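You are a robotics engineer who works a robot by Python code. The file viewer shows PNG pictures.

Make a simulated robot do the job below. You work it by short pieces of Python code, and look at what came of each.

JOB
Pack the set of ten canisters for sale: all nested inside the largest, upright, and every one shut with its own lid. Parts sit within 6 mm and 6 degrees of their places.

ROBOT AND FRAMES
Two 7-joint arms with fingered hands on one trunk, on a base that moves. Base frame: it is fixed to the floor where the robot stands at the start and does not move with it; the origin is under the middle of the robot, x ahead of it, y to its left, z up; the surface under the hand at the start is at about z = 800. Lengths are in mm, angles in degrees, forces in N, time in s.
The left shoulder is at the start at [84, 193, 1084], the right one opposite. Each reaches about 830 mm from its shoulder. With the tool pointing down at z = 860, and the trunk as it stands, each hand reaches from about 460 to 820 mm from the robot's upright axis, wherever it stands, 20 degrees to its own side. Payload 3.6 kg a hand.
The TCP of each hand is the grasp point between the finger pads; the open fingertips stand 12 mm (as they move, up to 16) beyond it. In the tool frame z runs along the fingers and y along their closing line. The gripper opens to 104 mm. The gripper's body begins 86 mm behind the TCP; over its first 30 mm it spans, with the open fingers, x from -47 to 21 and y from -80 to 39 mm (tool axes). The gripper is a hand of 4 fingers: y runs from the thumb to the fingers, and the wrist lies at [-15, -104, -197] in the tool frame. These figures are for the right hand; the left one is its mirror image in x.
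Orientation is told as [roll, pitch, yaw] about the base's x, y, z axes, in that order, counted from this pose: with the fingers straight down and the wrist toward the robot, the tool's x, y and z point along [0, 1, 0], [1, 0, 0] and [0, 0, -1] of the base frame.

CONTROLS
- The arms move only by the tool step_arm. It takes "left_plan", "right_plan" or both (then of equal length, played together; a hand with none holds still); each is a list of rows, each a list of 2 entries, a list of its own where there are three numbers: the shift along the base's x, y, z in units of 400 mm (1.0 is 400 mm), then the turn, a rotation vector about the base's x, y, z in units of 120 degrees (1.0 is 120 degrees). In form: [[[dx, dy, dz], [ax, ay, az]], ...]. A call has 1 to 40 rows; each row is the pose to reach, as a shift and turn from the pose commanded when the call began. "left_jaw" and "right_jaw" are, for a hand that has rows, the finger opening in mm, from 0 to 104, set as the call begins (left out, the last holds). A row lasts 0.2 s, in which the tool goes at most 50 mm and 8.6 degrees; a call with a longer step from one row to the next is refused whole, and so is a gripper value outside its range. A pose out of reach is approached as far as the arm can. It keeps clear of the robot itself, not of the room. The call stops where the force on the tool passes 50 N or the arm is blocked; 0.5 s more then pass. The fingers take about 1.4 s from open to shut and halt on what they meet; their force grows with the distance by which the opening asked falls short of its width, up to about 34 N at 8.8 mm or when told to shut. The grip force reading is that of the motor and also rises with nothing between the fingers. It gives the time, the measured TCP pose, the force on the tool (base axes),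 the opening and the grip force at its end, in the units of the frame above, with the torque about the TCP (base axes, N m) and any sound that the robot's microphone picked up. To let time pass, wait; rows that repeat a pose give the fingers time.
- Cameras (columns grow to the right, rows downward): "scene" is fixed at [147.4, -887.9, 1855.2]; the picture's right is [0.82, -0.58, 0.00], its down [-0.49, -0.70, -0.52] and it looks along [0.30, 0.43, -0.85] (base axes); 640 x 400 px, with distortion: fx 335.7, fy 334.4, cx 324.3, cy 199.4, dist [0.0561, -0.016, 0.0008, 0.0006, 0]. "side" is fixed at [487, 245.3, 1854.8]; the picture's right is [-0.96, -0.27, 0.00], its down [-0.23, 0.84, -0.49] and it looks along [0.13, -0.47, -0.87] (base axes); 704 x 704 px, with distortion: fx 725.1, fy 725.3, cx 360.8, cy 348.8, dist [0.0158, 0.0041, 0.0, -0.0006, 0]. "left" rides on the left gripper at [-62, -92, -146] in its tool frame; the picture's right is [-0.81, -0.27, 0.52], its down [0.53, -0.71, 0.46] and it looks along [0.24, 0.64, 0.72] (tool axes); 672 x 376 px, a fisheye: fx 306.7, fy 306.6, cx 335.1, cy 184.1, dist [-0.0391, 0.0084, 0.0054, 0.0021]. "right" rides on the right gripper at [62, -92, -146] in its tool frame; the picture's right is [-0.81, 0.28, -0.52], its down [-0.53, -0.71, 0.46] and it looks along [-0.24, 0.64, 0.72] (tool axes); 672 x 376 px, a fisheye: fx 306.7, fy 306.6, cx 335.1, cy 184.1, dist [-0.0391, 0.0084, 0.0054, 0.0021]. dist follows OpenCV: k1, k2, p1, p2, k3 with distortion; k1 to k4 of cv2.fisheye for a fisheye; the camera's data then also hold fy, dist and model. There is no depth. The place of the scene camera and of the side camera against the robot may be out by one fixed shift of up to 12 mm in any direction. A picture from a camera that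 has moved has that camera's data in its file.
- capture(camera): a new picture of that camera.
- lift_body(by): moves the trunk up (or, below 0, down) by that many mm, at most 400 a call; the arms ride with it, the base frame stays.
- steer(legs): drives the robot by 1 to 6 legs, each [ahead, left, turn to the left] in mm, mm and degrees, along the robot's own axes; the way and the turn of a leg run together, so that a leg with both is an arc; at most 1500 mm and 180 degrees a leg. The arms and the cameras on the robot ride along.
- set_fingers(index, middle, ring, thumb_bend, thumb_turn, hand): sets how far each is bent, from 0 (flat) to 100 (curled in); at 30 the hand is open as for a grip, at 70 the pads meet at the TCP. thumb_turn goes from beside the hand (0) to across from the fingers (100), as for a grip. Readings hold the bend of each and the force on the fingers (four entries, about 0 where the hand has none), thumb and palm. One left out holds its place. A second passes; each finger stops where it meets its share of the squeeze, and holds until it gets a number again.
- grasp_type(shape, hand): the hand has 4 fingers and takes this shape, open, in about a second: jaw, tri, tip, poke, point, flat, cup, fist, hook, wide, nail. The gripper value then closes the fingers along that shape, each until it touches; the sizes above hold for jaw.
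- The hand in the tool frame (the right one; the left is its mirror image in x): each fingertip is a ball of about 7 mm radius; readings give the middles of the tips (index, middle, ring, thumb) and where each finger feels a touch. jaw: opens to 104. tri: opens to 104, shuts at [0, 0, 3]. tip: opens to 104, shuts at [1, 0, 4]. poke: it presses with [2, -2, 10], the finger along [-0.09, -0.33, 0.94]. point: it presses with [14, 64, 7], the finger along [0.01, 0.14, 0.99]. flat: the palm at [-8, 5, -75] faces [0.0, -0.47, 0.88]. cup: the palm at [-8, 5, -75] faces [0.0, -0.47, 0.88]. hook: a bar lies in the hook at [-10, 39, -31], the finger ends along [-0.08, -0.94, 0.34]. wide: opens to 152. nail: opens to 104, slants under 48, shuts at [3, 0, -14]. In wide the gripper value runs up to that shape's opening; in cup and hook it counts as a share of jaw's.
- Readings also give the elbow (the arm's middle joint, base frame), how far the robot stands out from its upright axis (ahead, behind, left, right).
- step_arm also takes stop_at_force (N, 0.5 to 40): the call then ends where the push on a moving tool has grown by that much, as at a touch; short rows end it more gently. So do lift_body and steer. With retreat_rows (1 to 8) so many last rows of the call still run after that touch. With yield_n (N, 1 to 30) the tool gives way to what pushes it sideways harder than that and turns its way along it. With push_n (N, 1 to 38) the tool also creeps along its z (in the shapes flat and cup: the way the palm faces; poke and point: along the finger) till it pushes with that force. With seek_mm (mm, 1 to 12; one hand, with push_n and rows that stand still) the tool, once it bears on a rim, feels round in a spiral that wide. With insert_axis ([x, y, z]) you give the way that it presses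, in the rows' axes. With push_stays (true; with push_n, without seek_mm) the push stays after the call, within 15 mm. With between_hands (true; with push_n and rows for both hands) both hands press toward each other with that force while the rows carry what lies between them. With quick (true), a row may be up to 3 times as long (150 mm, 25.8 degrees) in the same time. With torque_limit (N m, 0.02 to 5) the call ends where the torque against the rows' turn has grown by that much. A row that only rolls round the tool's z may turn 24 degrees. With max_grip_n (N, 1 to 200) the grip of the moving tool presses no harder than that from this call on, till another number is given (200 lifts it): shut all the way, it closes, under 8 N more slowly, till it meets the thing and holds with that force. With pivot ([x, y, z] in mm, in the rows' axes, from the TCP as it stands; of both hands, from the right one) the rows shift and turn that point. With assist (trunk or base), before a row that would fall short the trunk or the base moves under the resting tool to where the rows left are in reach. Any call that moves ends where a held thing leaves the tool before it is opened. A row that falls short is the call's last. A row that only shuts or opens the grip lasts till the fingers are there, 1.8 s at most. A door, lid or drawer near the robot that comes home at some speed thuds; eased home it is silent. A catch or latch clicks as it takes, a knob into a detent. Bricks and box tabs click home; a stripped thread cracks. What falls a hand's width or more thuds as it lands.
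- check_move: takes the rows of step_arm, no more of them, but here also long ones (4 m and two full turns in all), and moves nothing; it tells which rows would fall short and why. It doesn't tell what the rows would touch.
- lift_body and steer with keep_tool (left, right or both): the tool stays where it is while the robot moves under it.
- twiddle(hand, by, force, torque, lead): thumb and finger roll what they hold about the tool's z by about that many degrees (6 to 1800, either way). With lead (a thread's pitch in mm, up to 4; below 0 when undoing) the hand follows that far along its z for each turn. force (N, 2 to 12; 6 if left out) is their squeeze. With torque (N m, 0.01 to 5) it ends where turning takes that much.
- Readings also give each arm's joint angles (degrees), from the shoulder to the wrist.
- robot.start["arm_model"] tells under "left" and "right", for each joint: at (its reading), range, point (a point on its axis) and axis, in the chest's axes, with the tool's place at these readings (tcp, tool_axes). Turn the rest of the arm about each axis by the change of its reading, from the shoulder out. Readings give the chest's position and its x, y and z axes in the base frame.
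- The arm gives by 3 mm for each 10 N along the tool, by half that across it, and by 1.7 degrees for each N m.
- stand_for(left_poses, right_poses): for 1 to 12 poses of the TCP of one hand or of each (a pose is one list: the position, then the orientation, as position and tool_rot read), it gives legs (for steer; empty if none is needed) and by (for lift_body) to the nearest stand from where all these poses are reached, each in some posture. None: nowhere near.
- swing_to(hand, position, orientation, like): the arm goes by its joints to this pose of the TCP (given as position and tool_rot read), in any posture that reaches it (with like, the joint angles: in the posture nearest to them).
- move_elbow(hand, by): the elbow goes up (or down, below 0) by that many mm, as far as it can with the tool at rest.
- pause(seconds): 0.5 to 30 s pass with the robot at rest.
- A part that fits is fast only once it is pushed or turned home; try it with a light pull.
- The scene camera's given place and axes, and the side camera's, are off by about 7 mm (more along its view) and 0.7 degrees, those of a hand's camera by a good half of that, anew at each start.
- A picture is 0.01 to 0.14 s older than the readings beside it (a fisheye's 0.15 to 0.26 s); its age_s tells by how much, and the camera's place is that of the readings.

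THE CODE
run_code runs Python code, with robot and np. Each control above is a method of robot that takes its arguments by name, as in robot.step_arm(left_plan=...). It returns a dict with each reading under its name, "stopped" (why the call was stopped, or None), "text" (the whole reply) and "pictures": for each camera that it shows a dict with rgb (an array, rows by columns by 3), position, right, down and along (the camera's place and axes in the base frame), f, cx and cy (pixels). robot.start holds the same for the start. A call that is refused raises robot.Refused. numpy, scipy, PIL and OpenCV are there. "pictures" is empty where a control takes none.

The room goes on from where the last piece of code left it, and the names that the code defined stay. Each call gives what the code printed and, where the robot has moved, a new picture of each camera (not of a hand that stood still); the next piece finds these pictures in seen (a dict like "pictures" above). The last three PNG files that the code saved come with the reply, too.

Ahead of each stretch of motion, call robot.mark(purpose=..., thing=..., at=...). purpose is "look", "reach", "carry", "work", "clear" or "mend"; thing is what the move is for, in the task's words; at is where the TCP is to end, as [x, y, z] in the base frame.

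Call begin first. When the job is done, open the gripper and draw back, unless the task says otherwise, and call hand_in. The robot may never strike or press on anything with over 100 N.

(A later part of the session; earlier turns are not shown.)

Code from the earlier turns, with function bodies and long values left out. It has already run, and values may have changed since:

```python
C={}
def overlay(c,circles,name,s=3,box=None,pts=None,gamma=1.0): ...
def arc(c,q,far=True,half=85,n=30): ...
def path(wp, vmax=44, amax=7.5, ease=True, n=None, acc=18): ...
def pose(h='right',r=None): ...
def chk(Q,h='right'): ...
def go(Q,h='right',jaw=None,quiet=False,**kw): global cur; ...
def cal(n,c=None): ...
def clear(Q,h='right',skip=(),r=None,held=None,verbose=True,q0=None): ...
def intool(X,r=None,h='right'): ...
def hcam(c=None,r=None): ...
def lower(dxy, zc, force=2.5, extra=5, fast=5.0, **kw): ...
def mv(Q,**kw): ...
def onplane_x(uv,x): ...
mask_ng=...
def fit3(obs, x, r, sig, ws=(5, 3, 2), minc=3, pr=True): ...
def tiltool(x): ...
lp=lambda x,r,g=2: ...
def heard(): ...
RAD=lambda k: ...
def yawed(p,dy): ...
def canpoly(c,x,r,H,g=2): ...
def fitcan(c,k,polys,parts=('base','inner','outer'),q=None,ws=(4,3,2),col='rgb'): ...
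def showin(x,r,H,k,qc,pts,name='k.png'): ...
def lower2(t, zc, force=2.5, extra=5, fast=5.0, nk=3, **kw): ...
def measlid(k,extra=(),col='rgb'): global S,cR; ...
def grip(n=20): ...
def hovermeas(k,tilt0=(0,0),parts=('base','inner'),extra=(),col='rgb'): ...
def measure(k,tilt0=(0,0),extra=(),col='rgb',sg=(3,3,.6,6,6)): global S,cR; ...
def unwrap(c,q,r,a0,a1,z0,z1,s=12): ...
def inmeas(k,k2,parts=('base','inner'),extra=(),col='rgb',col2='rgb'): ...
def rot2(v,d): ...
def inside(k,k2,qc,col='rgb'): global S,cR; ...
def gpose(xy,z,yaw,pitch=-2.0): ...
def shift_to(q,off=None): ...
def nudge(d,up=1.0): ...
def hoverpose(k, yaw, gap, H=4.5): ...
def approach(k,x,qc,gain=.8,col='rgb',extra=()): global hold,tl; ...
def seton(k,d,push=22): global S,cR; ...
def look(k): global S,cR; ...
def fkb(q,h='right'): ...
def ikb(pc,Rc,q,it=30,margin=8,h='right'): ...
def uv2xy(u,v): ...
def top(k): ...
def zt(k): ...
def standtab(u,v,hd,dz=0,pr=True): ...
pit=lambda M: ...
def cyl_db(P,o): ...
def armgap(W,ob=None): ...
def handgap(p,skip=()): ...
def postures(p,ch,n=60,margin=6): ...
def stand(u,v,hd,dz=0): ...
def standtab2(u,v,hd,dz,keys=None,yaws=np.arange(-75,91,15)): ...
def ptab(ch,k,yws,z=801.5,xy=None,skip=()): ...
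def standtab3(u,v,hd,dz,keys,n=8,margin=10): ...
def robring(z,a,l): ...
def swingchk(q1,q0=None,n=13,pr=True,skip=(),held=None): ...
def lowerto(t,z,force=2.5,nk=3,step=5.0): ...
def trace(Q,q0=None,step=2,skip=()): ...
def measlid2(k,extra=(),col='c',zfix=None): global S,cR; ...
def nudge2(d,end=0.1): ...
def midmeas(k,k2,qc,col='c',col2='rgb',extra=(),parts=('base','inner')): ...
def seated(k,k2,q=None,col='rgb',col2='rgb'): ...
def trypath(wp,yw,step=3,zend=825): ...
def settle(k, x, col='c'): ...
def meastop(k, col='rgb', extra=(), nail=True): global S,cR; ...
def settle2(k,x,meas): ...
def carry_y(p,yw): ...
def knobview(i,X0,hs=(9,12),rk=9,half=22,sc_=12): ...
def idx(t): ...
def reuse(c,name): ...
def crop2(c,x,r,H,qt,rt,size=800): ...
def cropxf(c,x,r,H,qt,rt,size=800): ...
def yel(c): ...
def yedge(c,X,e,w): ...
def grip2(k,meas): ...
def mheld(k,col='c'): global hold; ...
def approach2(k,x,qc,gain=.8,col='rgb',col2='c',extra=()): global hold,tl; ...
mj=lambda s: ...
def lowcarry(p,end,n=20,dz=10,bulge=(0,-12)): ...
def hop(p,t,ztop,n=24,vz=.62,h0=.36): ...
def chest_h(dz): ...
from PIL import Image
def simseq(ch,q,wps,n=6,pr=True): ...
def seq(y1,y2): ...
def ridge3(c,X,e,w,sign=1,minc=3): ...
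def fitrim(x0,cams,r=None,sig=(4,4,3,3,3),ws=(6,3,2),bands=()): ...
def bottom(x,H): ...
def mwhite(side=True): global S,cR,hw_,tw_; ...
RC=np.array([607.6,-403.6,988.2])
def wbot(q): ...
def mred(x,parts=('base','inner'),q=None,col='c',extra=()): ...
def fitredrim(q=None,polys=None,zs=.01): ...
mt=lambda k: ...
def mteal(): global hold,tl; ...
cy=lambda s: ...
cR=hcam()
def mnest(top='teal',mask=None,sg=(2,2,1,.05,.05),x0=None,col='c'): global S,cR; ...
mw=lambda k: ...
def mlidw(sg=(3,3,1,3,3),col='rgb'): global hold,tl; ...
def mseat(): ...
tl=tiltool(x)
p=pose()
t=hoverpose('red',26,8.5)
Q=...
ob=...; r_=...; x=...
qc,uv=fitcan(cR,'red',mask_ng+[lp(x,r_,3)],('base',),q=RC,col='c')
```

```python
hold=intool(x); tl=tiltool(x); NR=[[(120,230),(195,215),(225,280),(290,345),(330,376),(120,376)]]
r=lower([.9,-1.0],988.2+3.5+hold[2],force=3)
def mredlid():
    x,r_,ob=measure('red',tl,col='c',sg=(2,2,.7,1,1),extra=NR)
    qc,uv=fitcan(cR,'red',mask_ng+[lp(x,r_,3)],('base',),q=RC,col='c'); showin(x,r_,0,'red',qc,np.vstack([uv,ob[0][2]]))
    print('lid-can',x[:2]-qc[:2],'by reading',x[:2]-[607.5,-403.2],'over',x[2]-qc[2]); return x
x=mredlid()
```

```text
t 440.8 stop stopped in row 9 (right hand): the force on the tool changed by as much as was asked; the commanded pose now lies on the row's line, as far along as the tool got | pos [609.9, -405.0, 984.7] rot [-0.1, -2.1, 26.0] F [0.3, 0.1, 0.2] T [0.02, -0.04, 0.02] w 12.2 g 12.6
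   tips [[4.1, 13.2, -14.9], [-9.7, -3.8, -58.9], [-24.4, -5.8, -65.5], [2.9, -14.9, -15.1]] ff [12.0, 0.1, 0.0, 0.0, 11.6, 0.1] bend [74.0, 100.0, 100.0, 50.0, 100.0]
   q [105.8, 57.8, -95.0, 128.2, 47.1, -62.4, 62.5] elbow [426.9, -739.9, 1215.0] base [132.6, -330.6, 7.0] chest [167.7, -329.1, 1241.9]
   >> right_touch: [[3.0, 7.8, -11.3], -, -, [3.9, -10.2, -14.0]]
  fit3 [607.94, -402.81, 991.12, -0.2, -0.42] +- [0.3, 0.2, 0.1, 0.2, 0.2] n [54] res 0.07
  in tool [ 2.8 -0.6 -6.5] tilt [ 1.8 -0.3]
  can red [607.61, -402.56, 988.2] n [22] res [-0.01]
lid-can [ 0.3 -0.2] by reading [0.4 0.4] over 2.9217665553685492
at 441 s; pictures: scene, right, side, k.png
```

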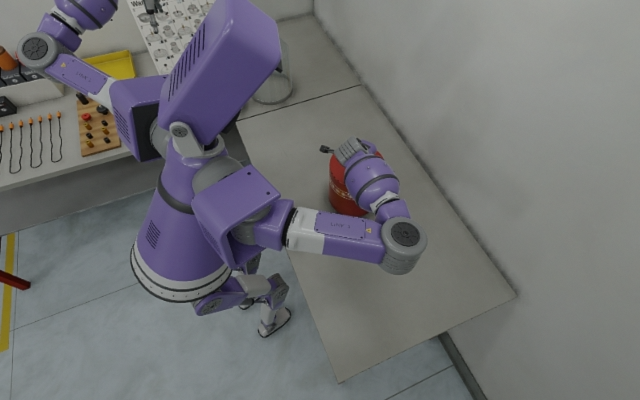

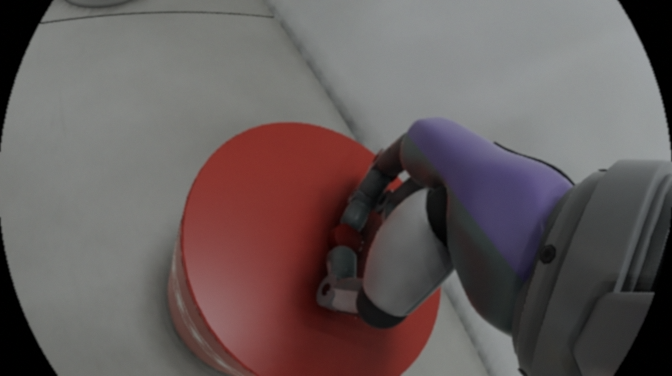

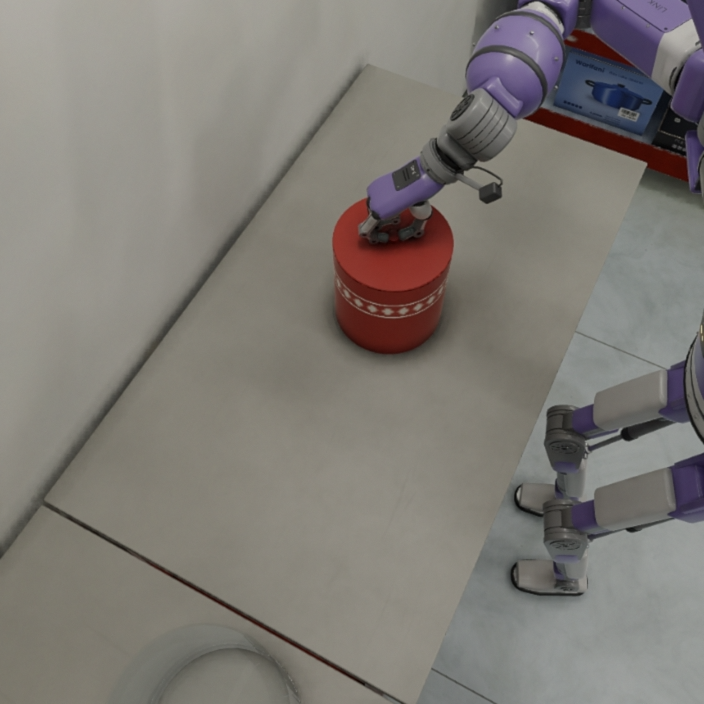

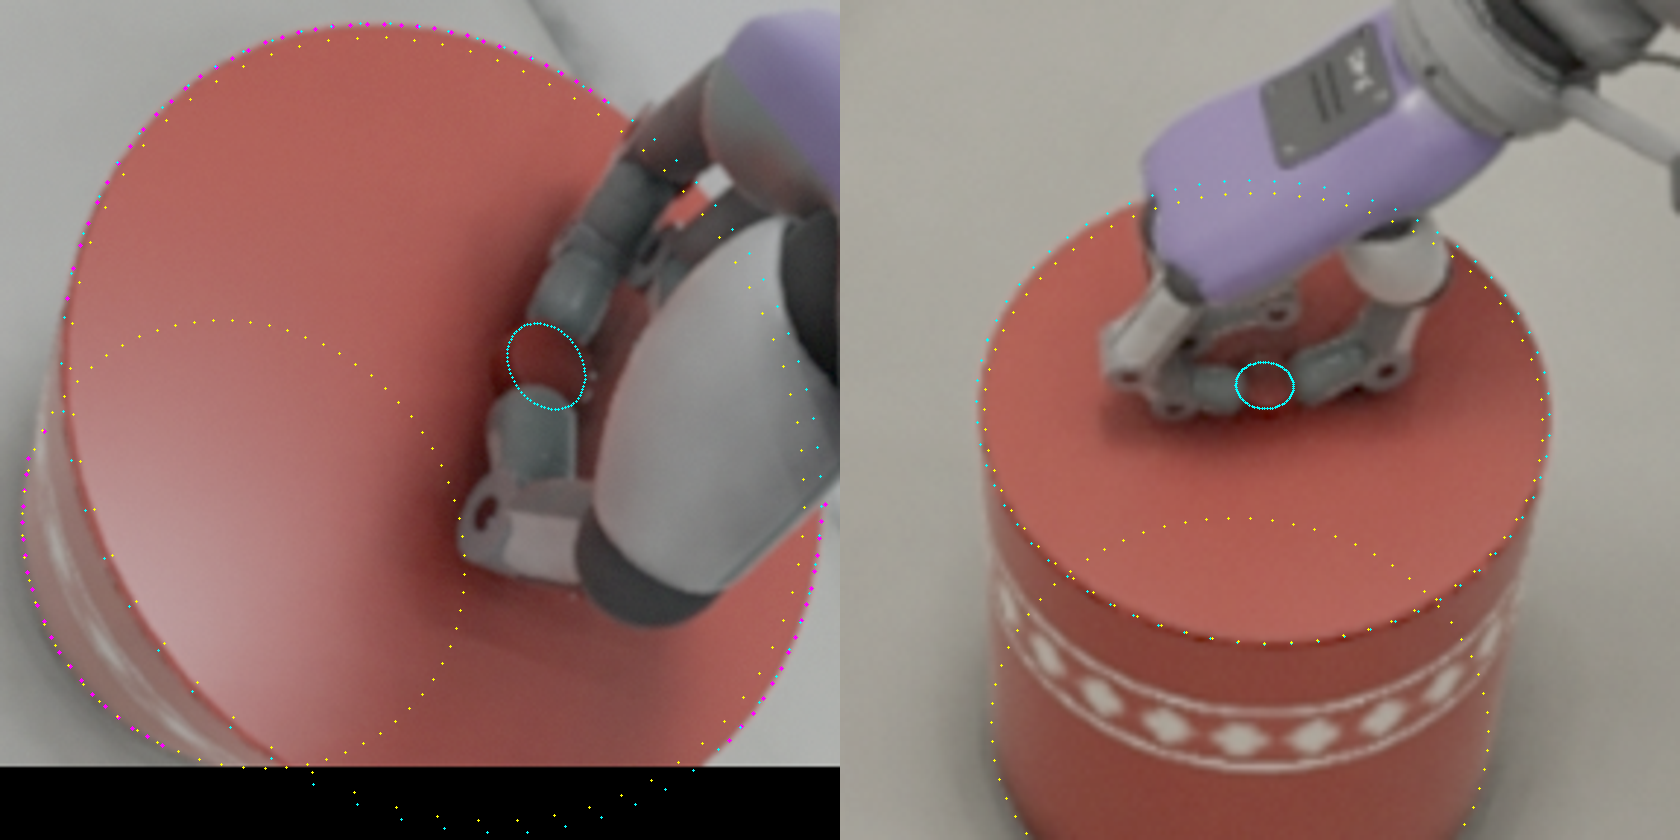

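```python
p=pose(); robot.mark(purpose='work',thing='red lid',at=[float(p[0]),float(p[1]),float(p[2]-2)])
go([p+[-.3,0,0,0,0,0]]*5,push_n=22,jaw=0,max_grip_n=20); print(heard())
hold=np.array([2.6,-.3,-8.]); x=mredlid()
```

```text
t 442.0 stop None | pos [610.1, -404.9, 982.8] rot [0.0, -2.6, 25.8] F [-2.6, -2.5, 21.1] T [-0.02, 0.12, -0.1] w 13.6 g 20.0
   tips [[5.4, 13.0, -13.5], [-9.7, -3.8, -58.9], [-25.5, -4.0, -65.3], [4.5, -15.0, -15.8]] ff [23.9, 0.0, 0.1, 0.1, 40.2, 0.0] bend [74.0, 100.0, 100.0, 50.0, 100.0]
   q [105.0, 57.9, -94.9, 128.0, 46.1, -61.9, 62.7] elbow [426.8, -742.6, 1210.4] base [132.6, -330.6, 7.0] chest [166.7, -329.3, 1241.0]
   >> left_mean force: [0.09, -0.3, -0.39]
   >> right_mean force: [-2.45, -0.96, 16.92]
   >> right_touch: [[3.8, 8.8, -9.5], -, -, [3.1, -11.7, -9.9]]
   >> heard: snap
['heard: snap']
  fit3 [608.15, -402.01, 990.56, -0.02, -0.28] +- [0.3, 0.2, 0.1, 0.2, 0.2] n [55] res 0.07
  in tool [ 3.5 -0.1 -7.8] tilt [ 2.4 -0.1]
  can red [607.83, -401.87, 988.2] n [23] res [0.02]
lid-can [ 0.3 -0.1] by reading [0.6 1.2] over 2.3573682307832087
at 442 s; pictures: scene, side, k.png
```

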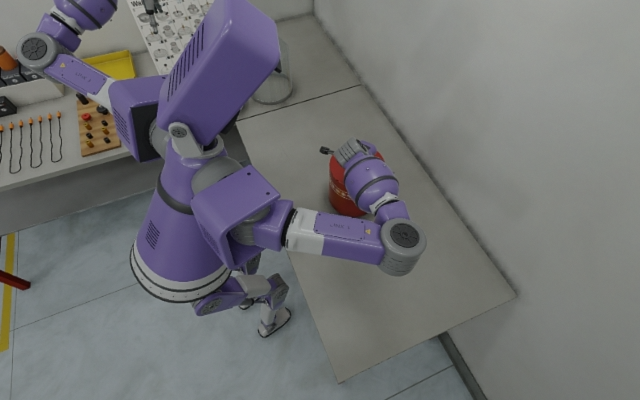

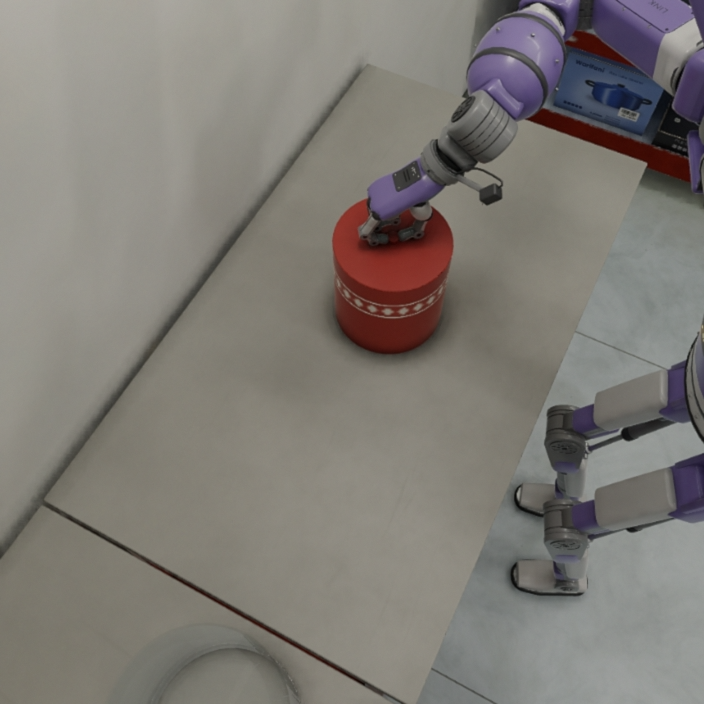

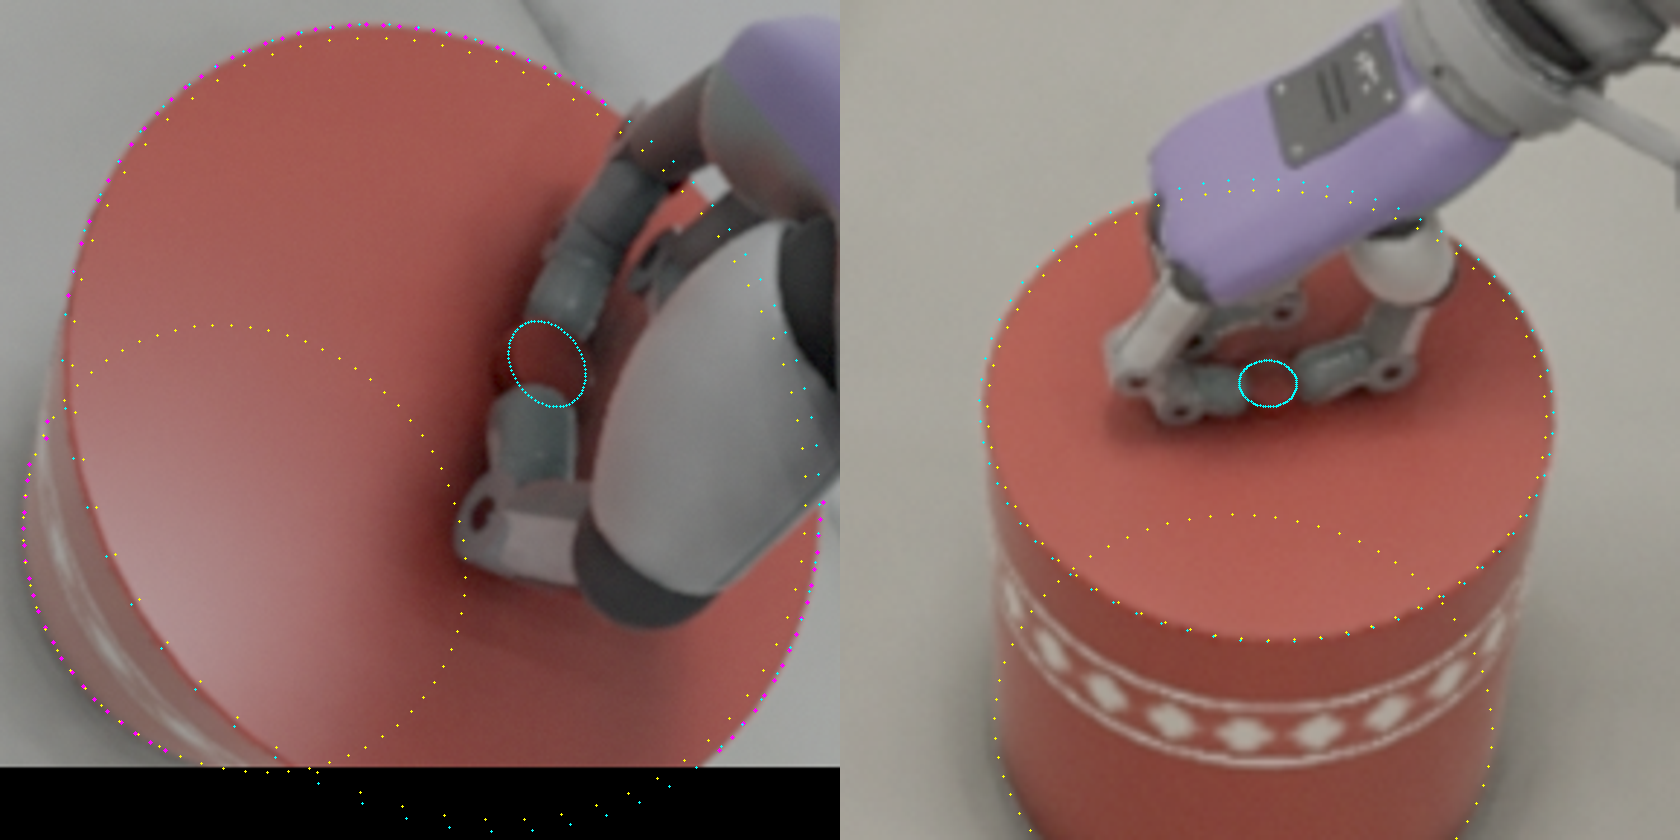

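```python
p=pose(); go([p+[-.1*k,-.3*k,z,0,0,0] for k,z in ((.6,2.5),(1,5.5),(1,8.5),(1,10.5),(1,11.7),(1,12.4),(1,12.4),(1,12.4),(1,12.4))]); print(heard())
hold=np.array([3,-.2,-6.3]); x=mredlid()
```

```text
t 443.9 stop None | pos [610.2, -404.6, 984.4] rot [-0.1, -2.2, 25.8] F [-0.3, 0.0, -2.1] T [-0.02, -0.08, -0.05] w 11.8 g 19.9
   tips [[4.5, 12.8, -12.9], [-9.7, -3.8, -58.9], [-25.5, -4.0, -65.3], [4.3, -15.2, -15.4]] ff [16.5, 0.1, 0.1, 0.0, 16.4, 0.0] bend [74.0, 100.0, 100.0, 50.0, 100.0]
   q [105.2, 57.8, -94.6, 128.2, 46.8, -62.5, 62.4] elbow [427.4, -742.0, 1209.7] base [132.6, -330.6, 7.0] chest [168.5, -329.9, 1241.7]
   >> left_mean force: [0.37, -0.23, 0.13]
   >> right_mean force: [-0.66, 0.22, -2.58]
   >> right_touch: [[3.7, 7.3, -10.7], -, -, [4.1, -10.2, -13.2]]
[]
  fit3 [608.04, -401.46, 991.02, -0.11, -0.26] +- [0.3, 0.2, 0.1, 0.2, 0.2] n [54] res 0.07
  in tool [ 3.8 -0.3 -6.6] tilt [ 2.  -0.1]
  can red [607.67, -401.51, 988.2] n [22] res [0.02]
lid-can [0.4 0.1] by reading [0.5 1.7] over 2.8166681801221785
at 444 s; pictures: scene, side, k.png
```

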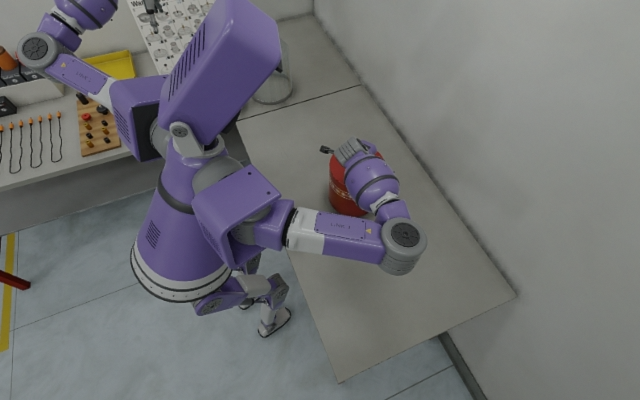

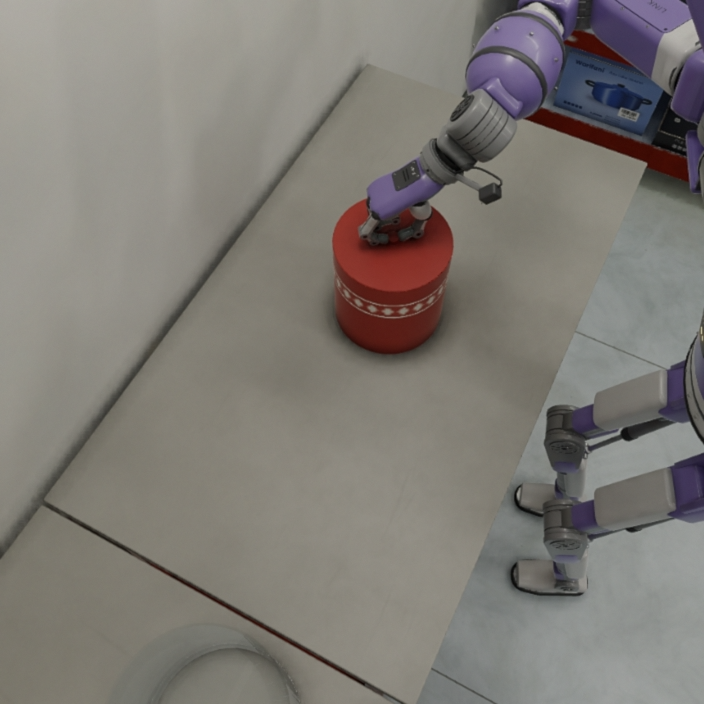

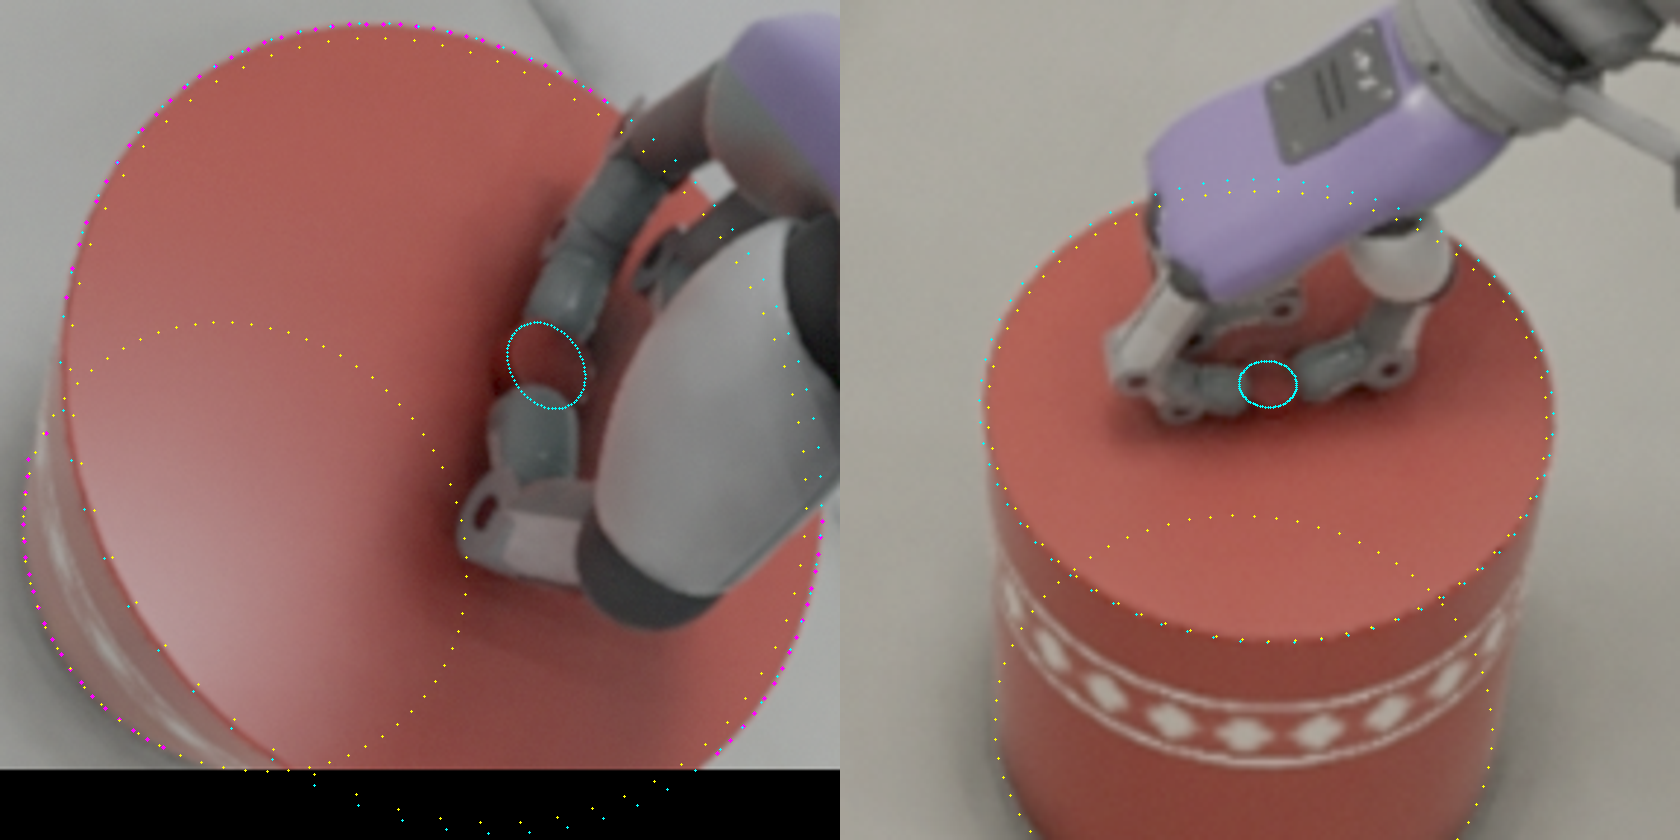

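```python
end=np.array([595.,-580,1105,0,0,15])
robot.mark(purpose='clear',thing='red canister',at=[float(a) for a in end[:3]])
p=pose(); go([p-[0,0,.5,0,0,0],p-[0,0,.5,0,0,0],p+[0,0,2,0,0,0],p+[0,0,12,0,0,0],p+[0,-1,28,0,0,0],p+[0,-3,42,0,0,0]],jaw=28)
p=pose(); Q=path([p,[606,-440,1070,0,-1,23],end],acc=14); mv(Q,jaw=104)
cR=hcam(); S=cal('side')
x0=np.r_[607.6,-402.8,990.5,0,0]
x,ob=fit3([(S,'c',[],arc(S,x0,True,95,70),0,0)],x0,RAD('red')+.1,[3,3,.01,.01,.01],ws=(4,3,3))
qs_,uv=fitcan(S,'red',[],('base',),q=RC,col='c',ws=(2.5,2)); print('lid-base',x[:2]-qs_[:2])
Image.fromarray(overlay(S,[],None,6,(315,180,470,365),gamma=.75)).save('a.png')
```

```text
t 446.4 stop None | pos [609.2, -407.4, 1026.8] rot [-0.1, -2.1, 25.8] F [0.0, 0.6, -0.4] T [0.0, 0.01, 0.0] w 28.3 g 0.1
   tips [[2.0, 21.6, -13.6], [-8.6, -2.9, -47.2], [-25.3, -6.6, -55.7], [2.2, -22.5, -15.6]] ff [0.0, 0.0, 0.0, 0.0, 0.1, 0.1] bend [70.0, 93.0, 95.0, 50.0, 100.0]
   q [109.9, 58.9, -90.8, 129.3, 55.0, -65.9, 59.2] elbow [426.4, -744.4, 1227.3] base [132.6, -330.6, 7.0] chest [168.3, -329.9, 1241.7]
t 448.4 stop None | pos [594.9, -580.4, 1106.5] rot [0.1, -0.1, 15.2] F [-0.2, 0.5, -0.6] T [0.0, 0.0, 0.01] w 102.8 g 0.0
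   tips [[-0.2, 57.6, 3.2], [-8.6, -2.9, -47.2], [-25.3, -6.6, -55.7], [-0.5, -59.1, 1.8]] ff [0.0, 0.1, 0.1, 0.1, 0.1, 0.0] bend [31.0, 93.0, 95.0, 30.0, 97.0]
   q [117.2, 86.6, -81.8, 128.4, 77.9, -70.0, 36.4] elbow [290.1, -818.3, 1245.7] base [132.6, -330.6, 7.0] chest [166.7, -329.3, 1243.8]
  fit3 [607.37, -402.15, 990.5, -0.0, 0.0] +- [0.1, 0.1, 0.0, 0.0, 0.0] n [70] res 0.09
  can red [607.45, -403.86, 988.2] n [40] res [0.05]
lid-base [-0.1  1.7]
at 448 s; pictures: scene, right, side, a.png
```

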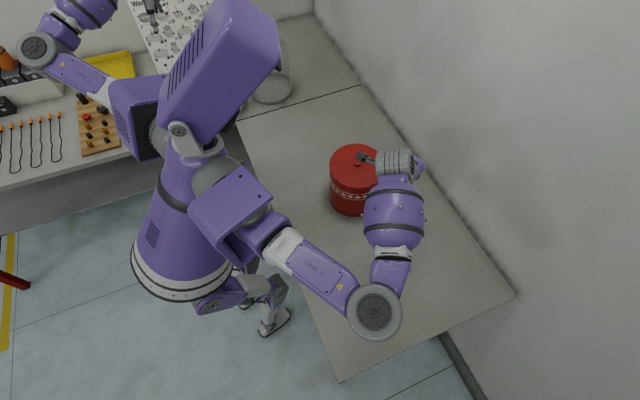

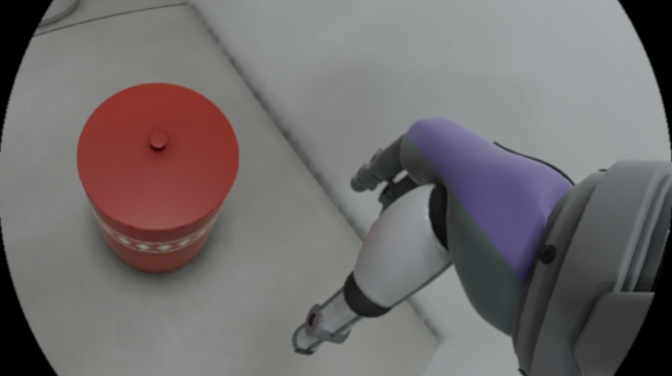

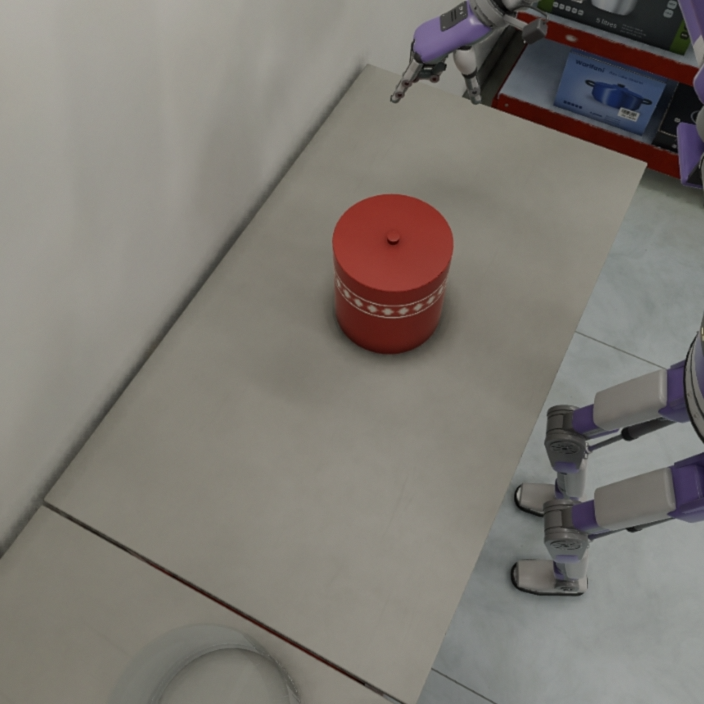

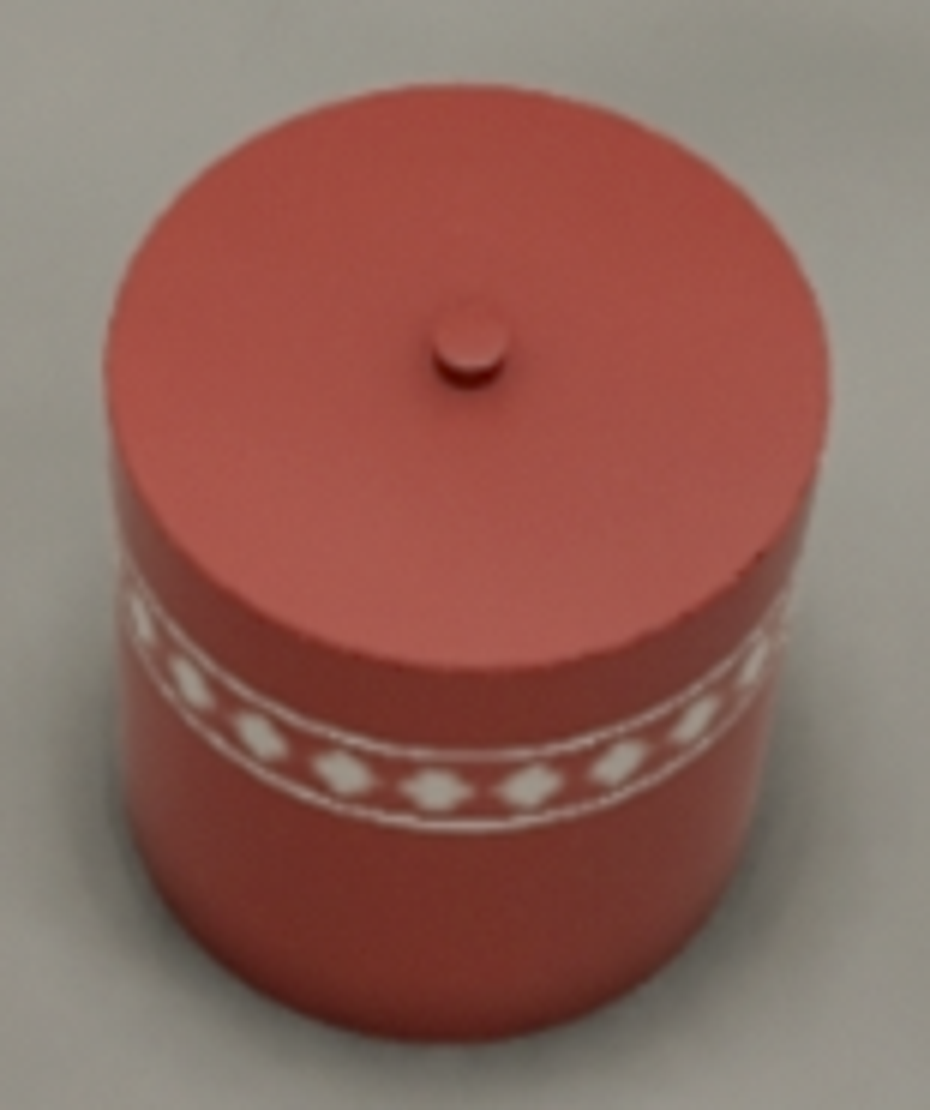

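Request:
hand_in()

```text
Handed in.
```

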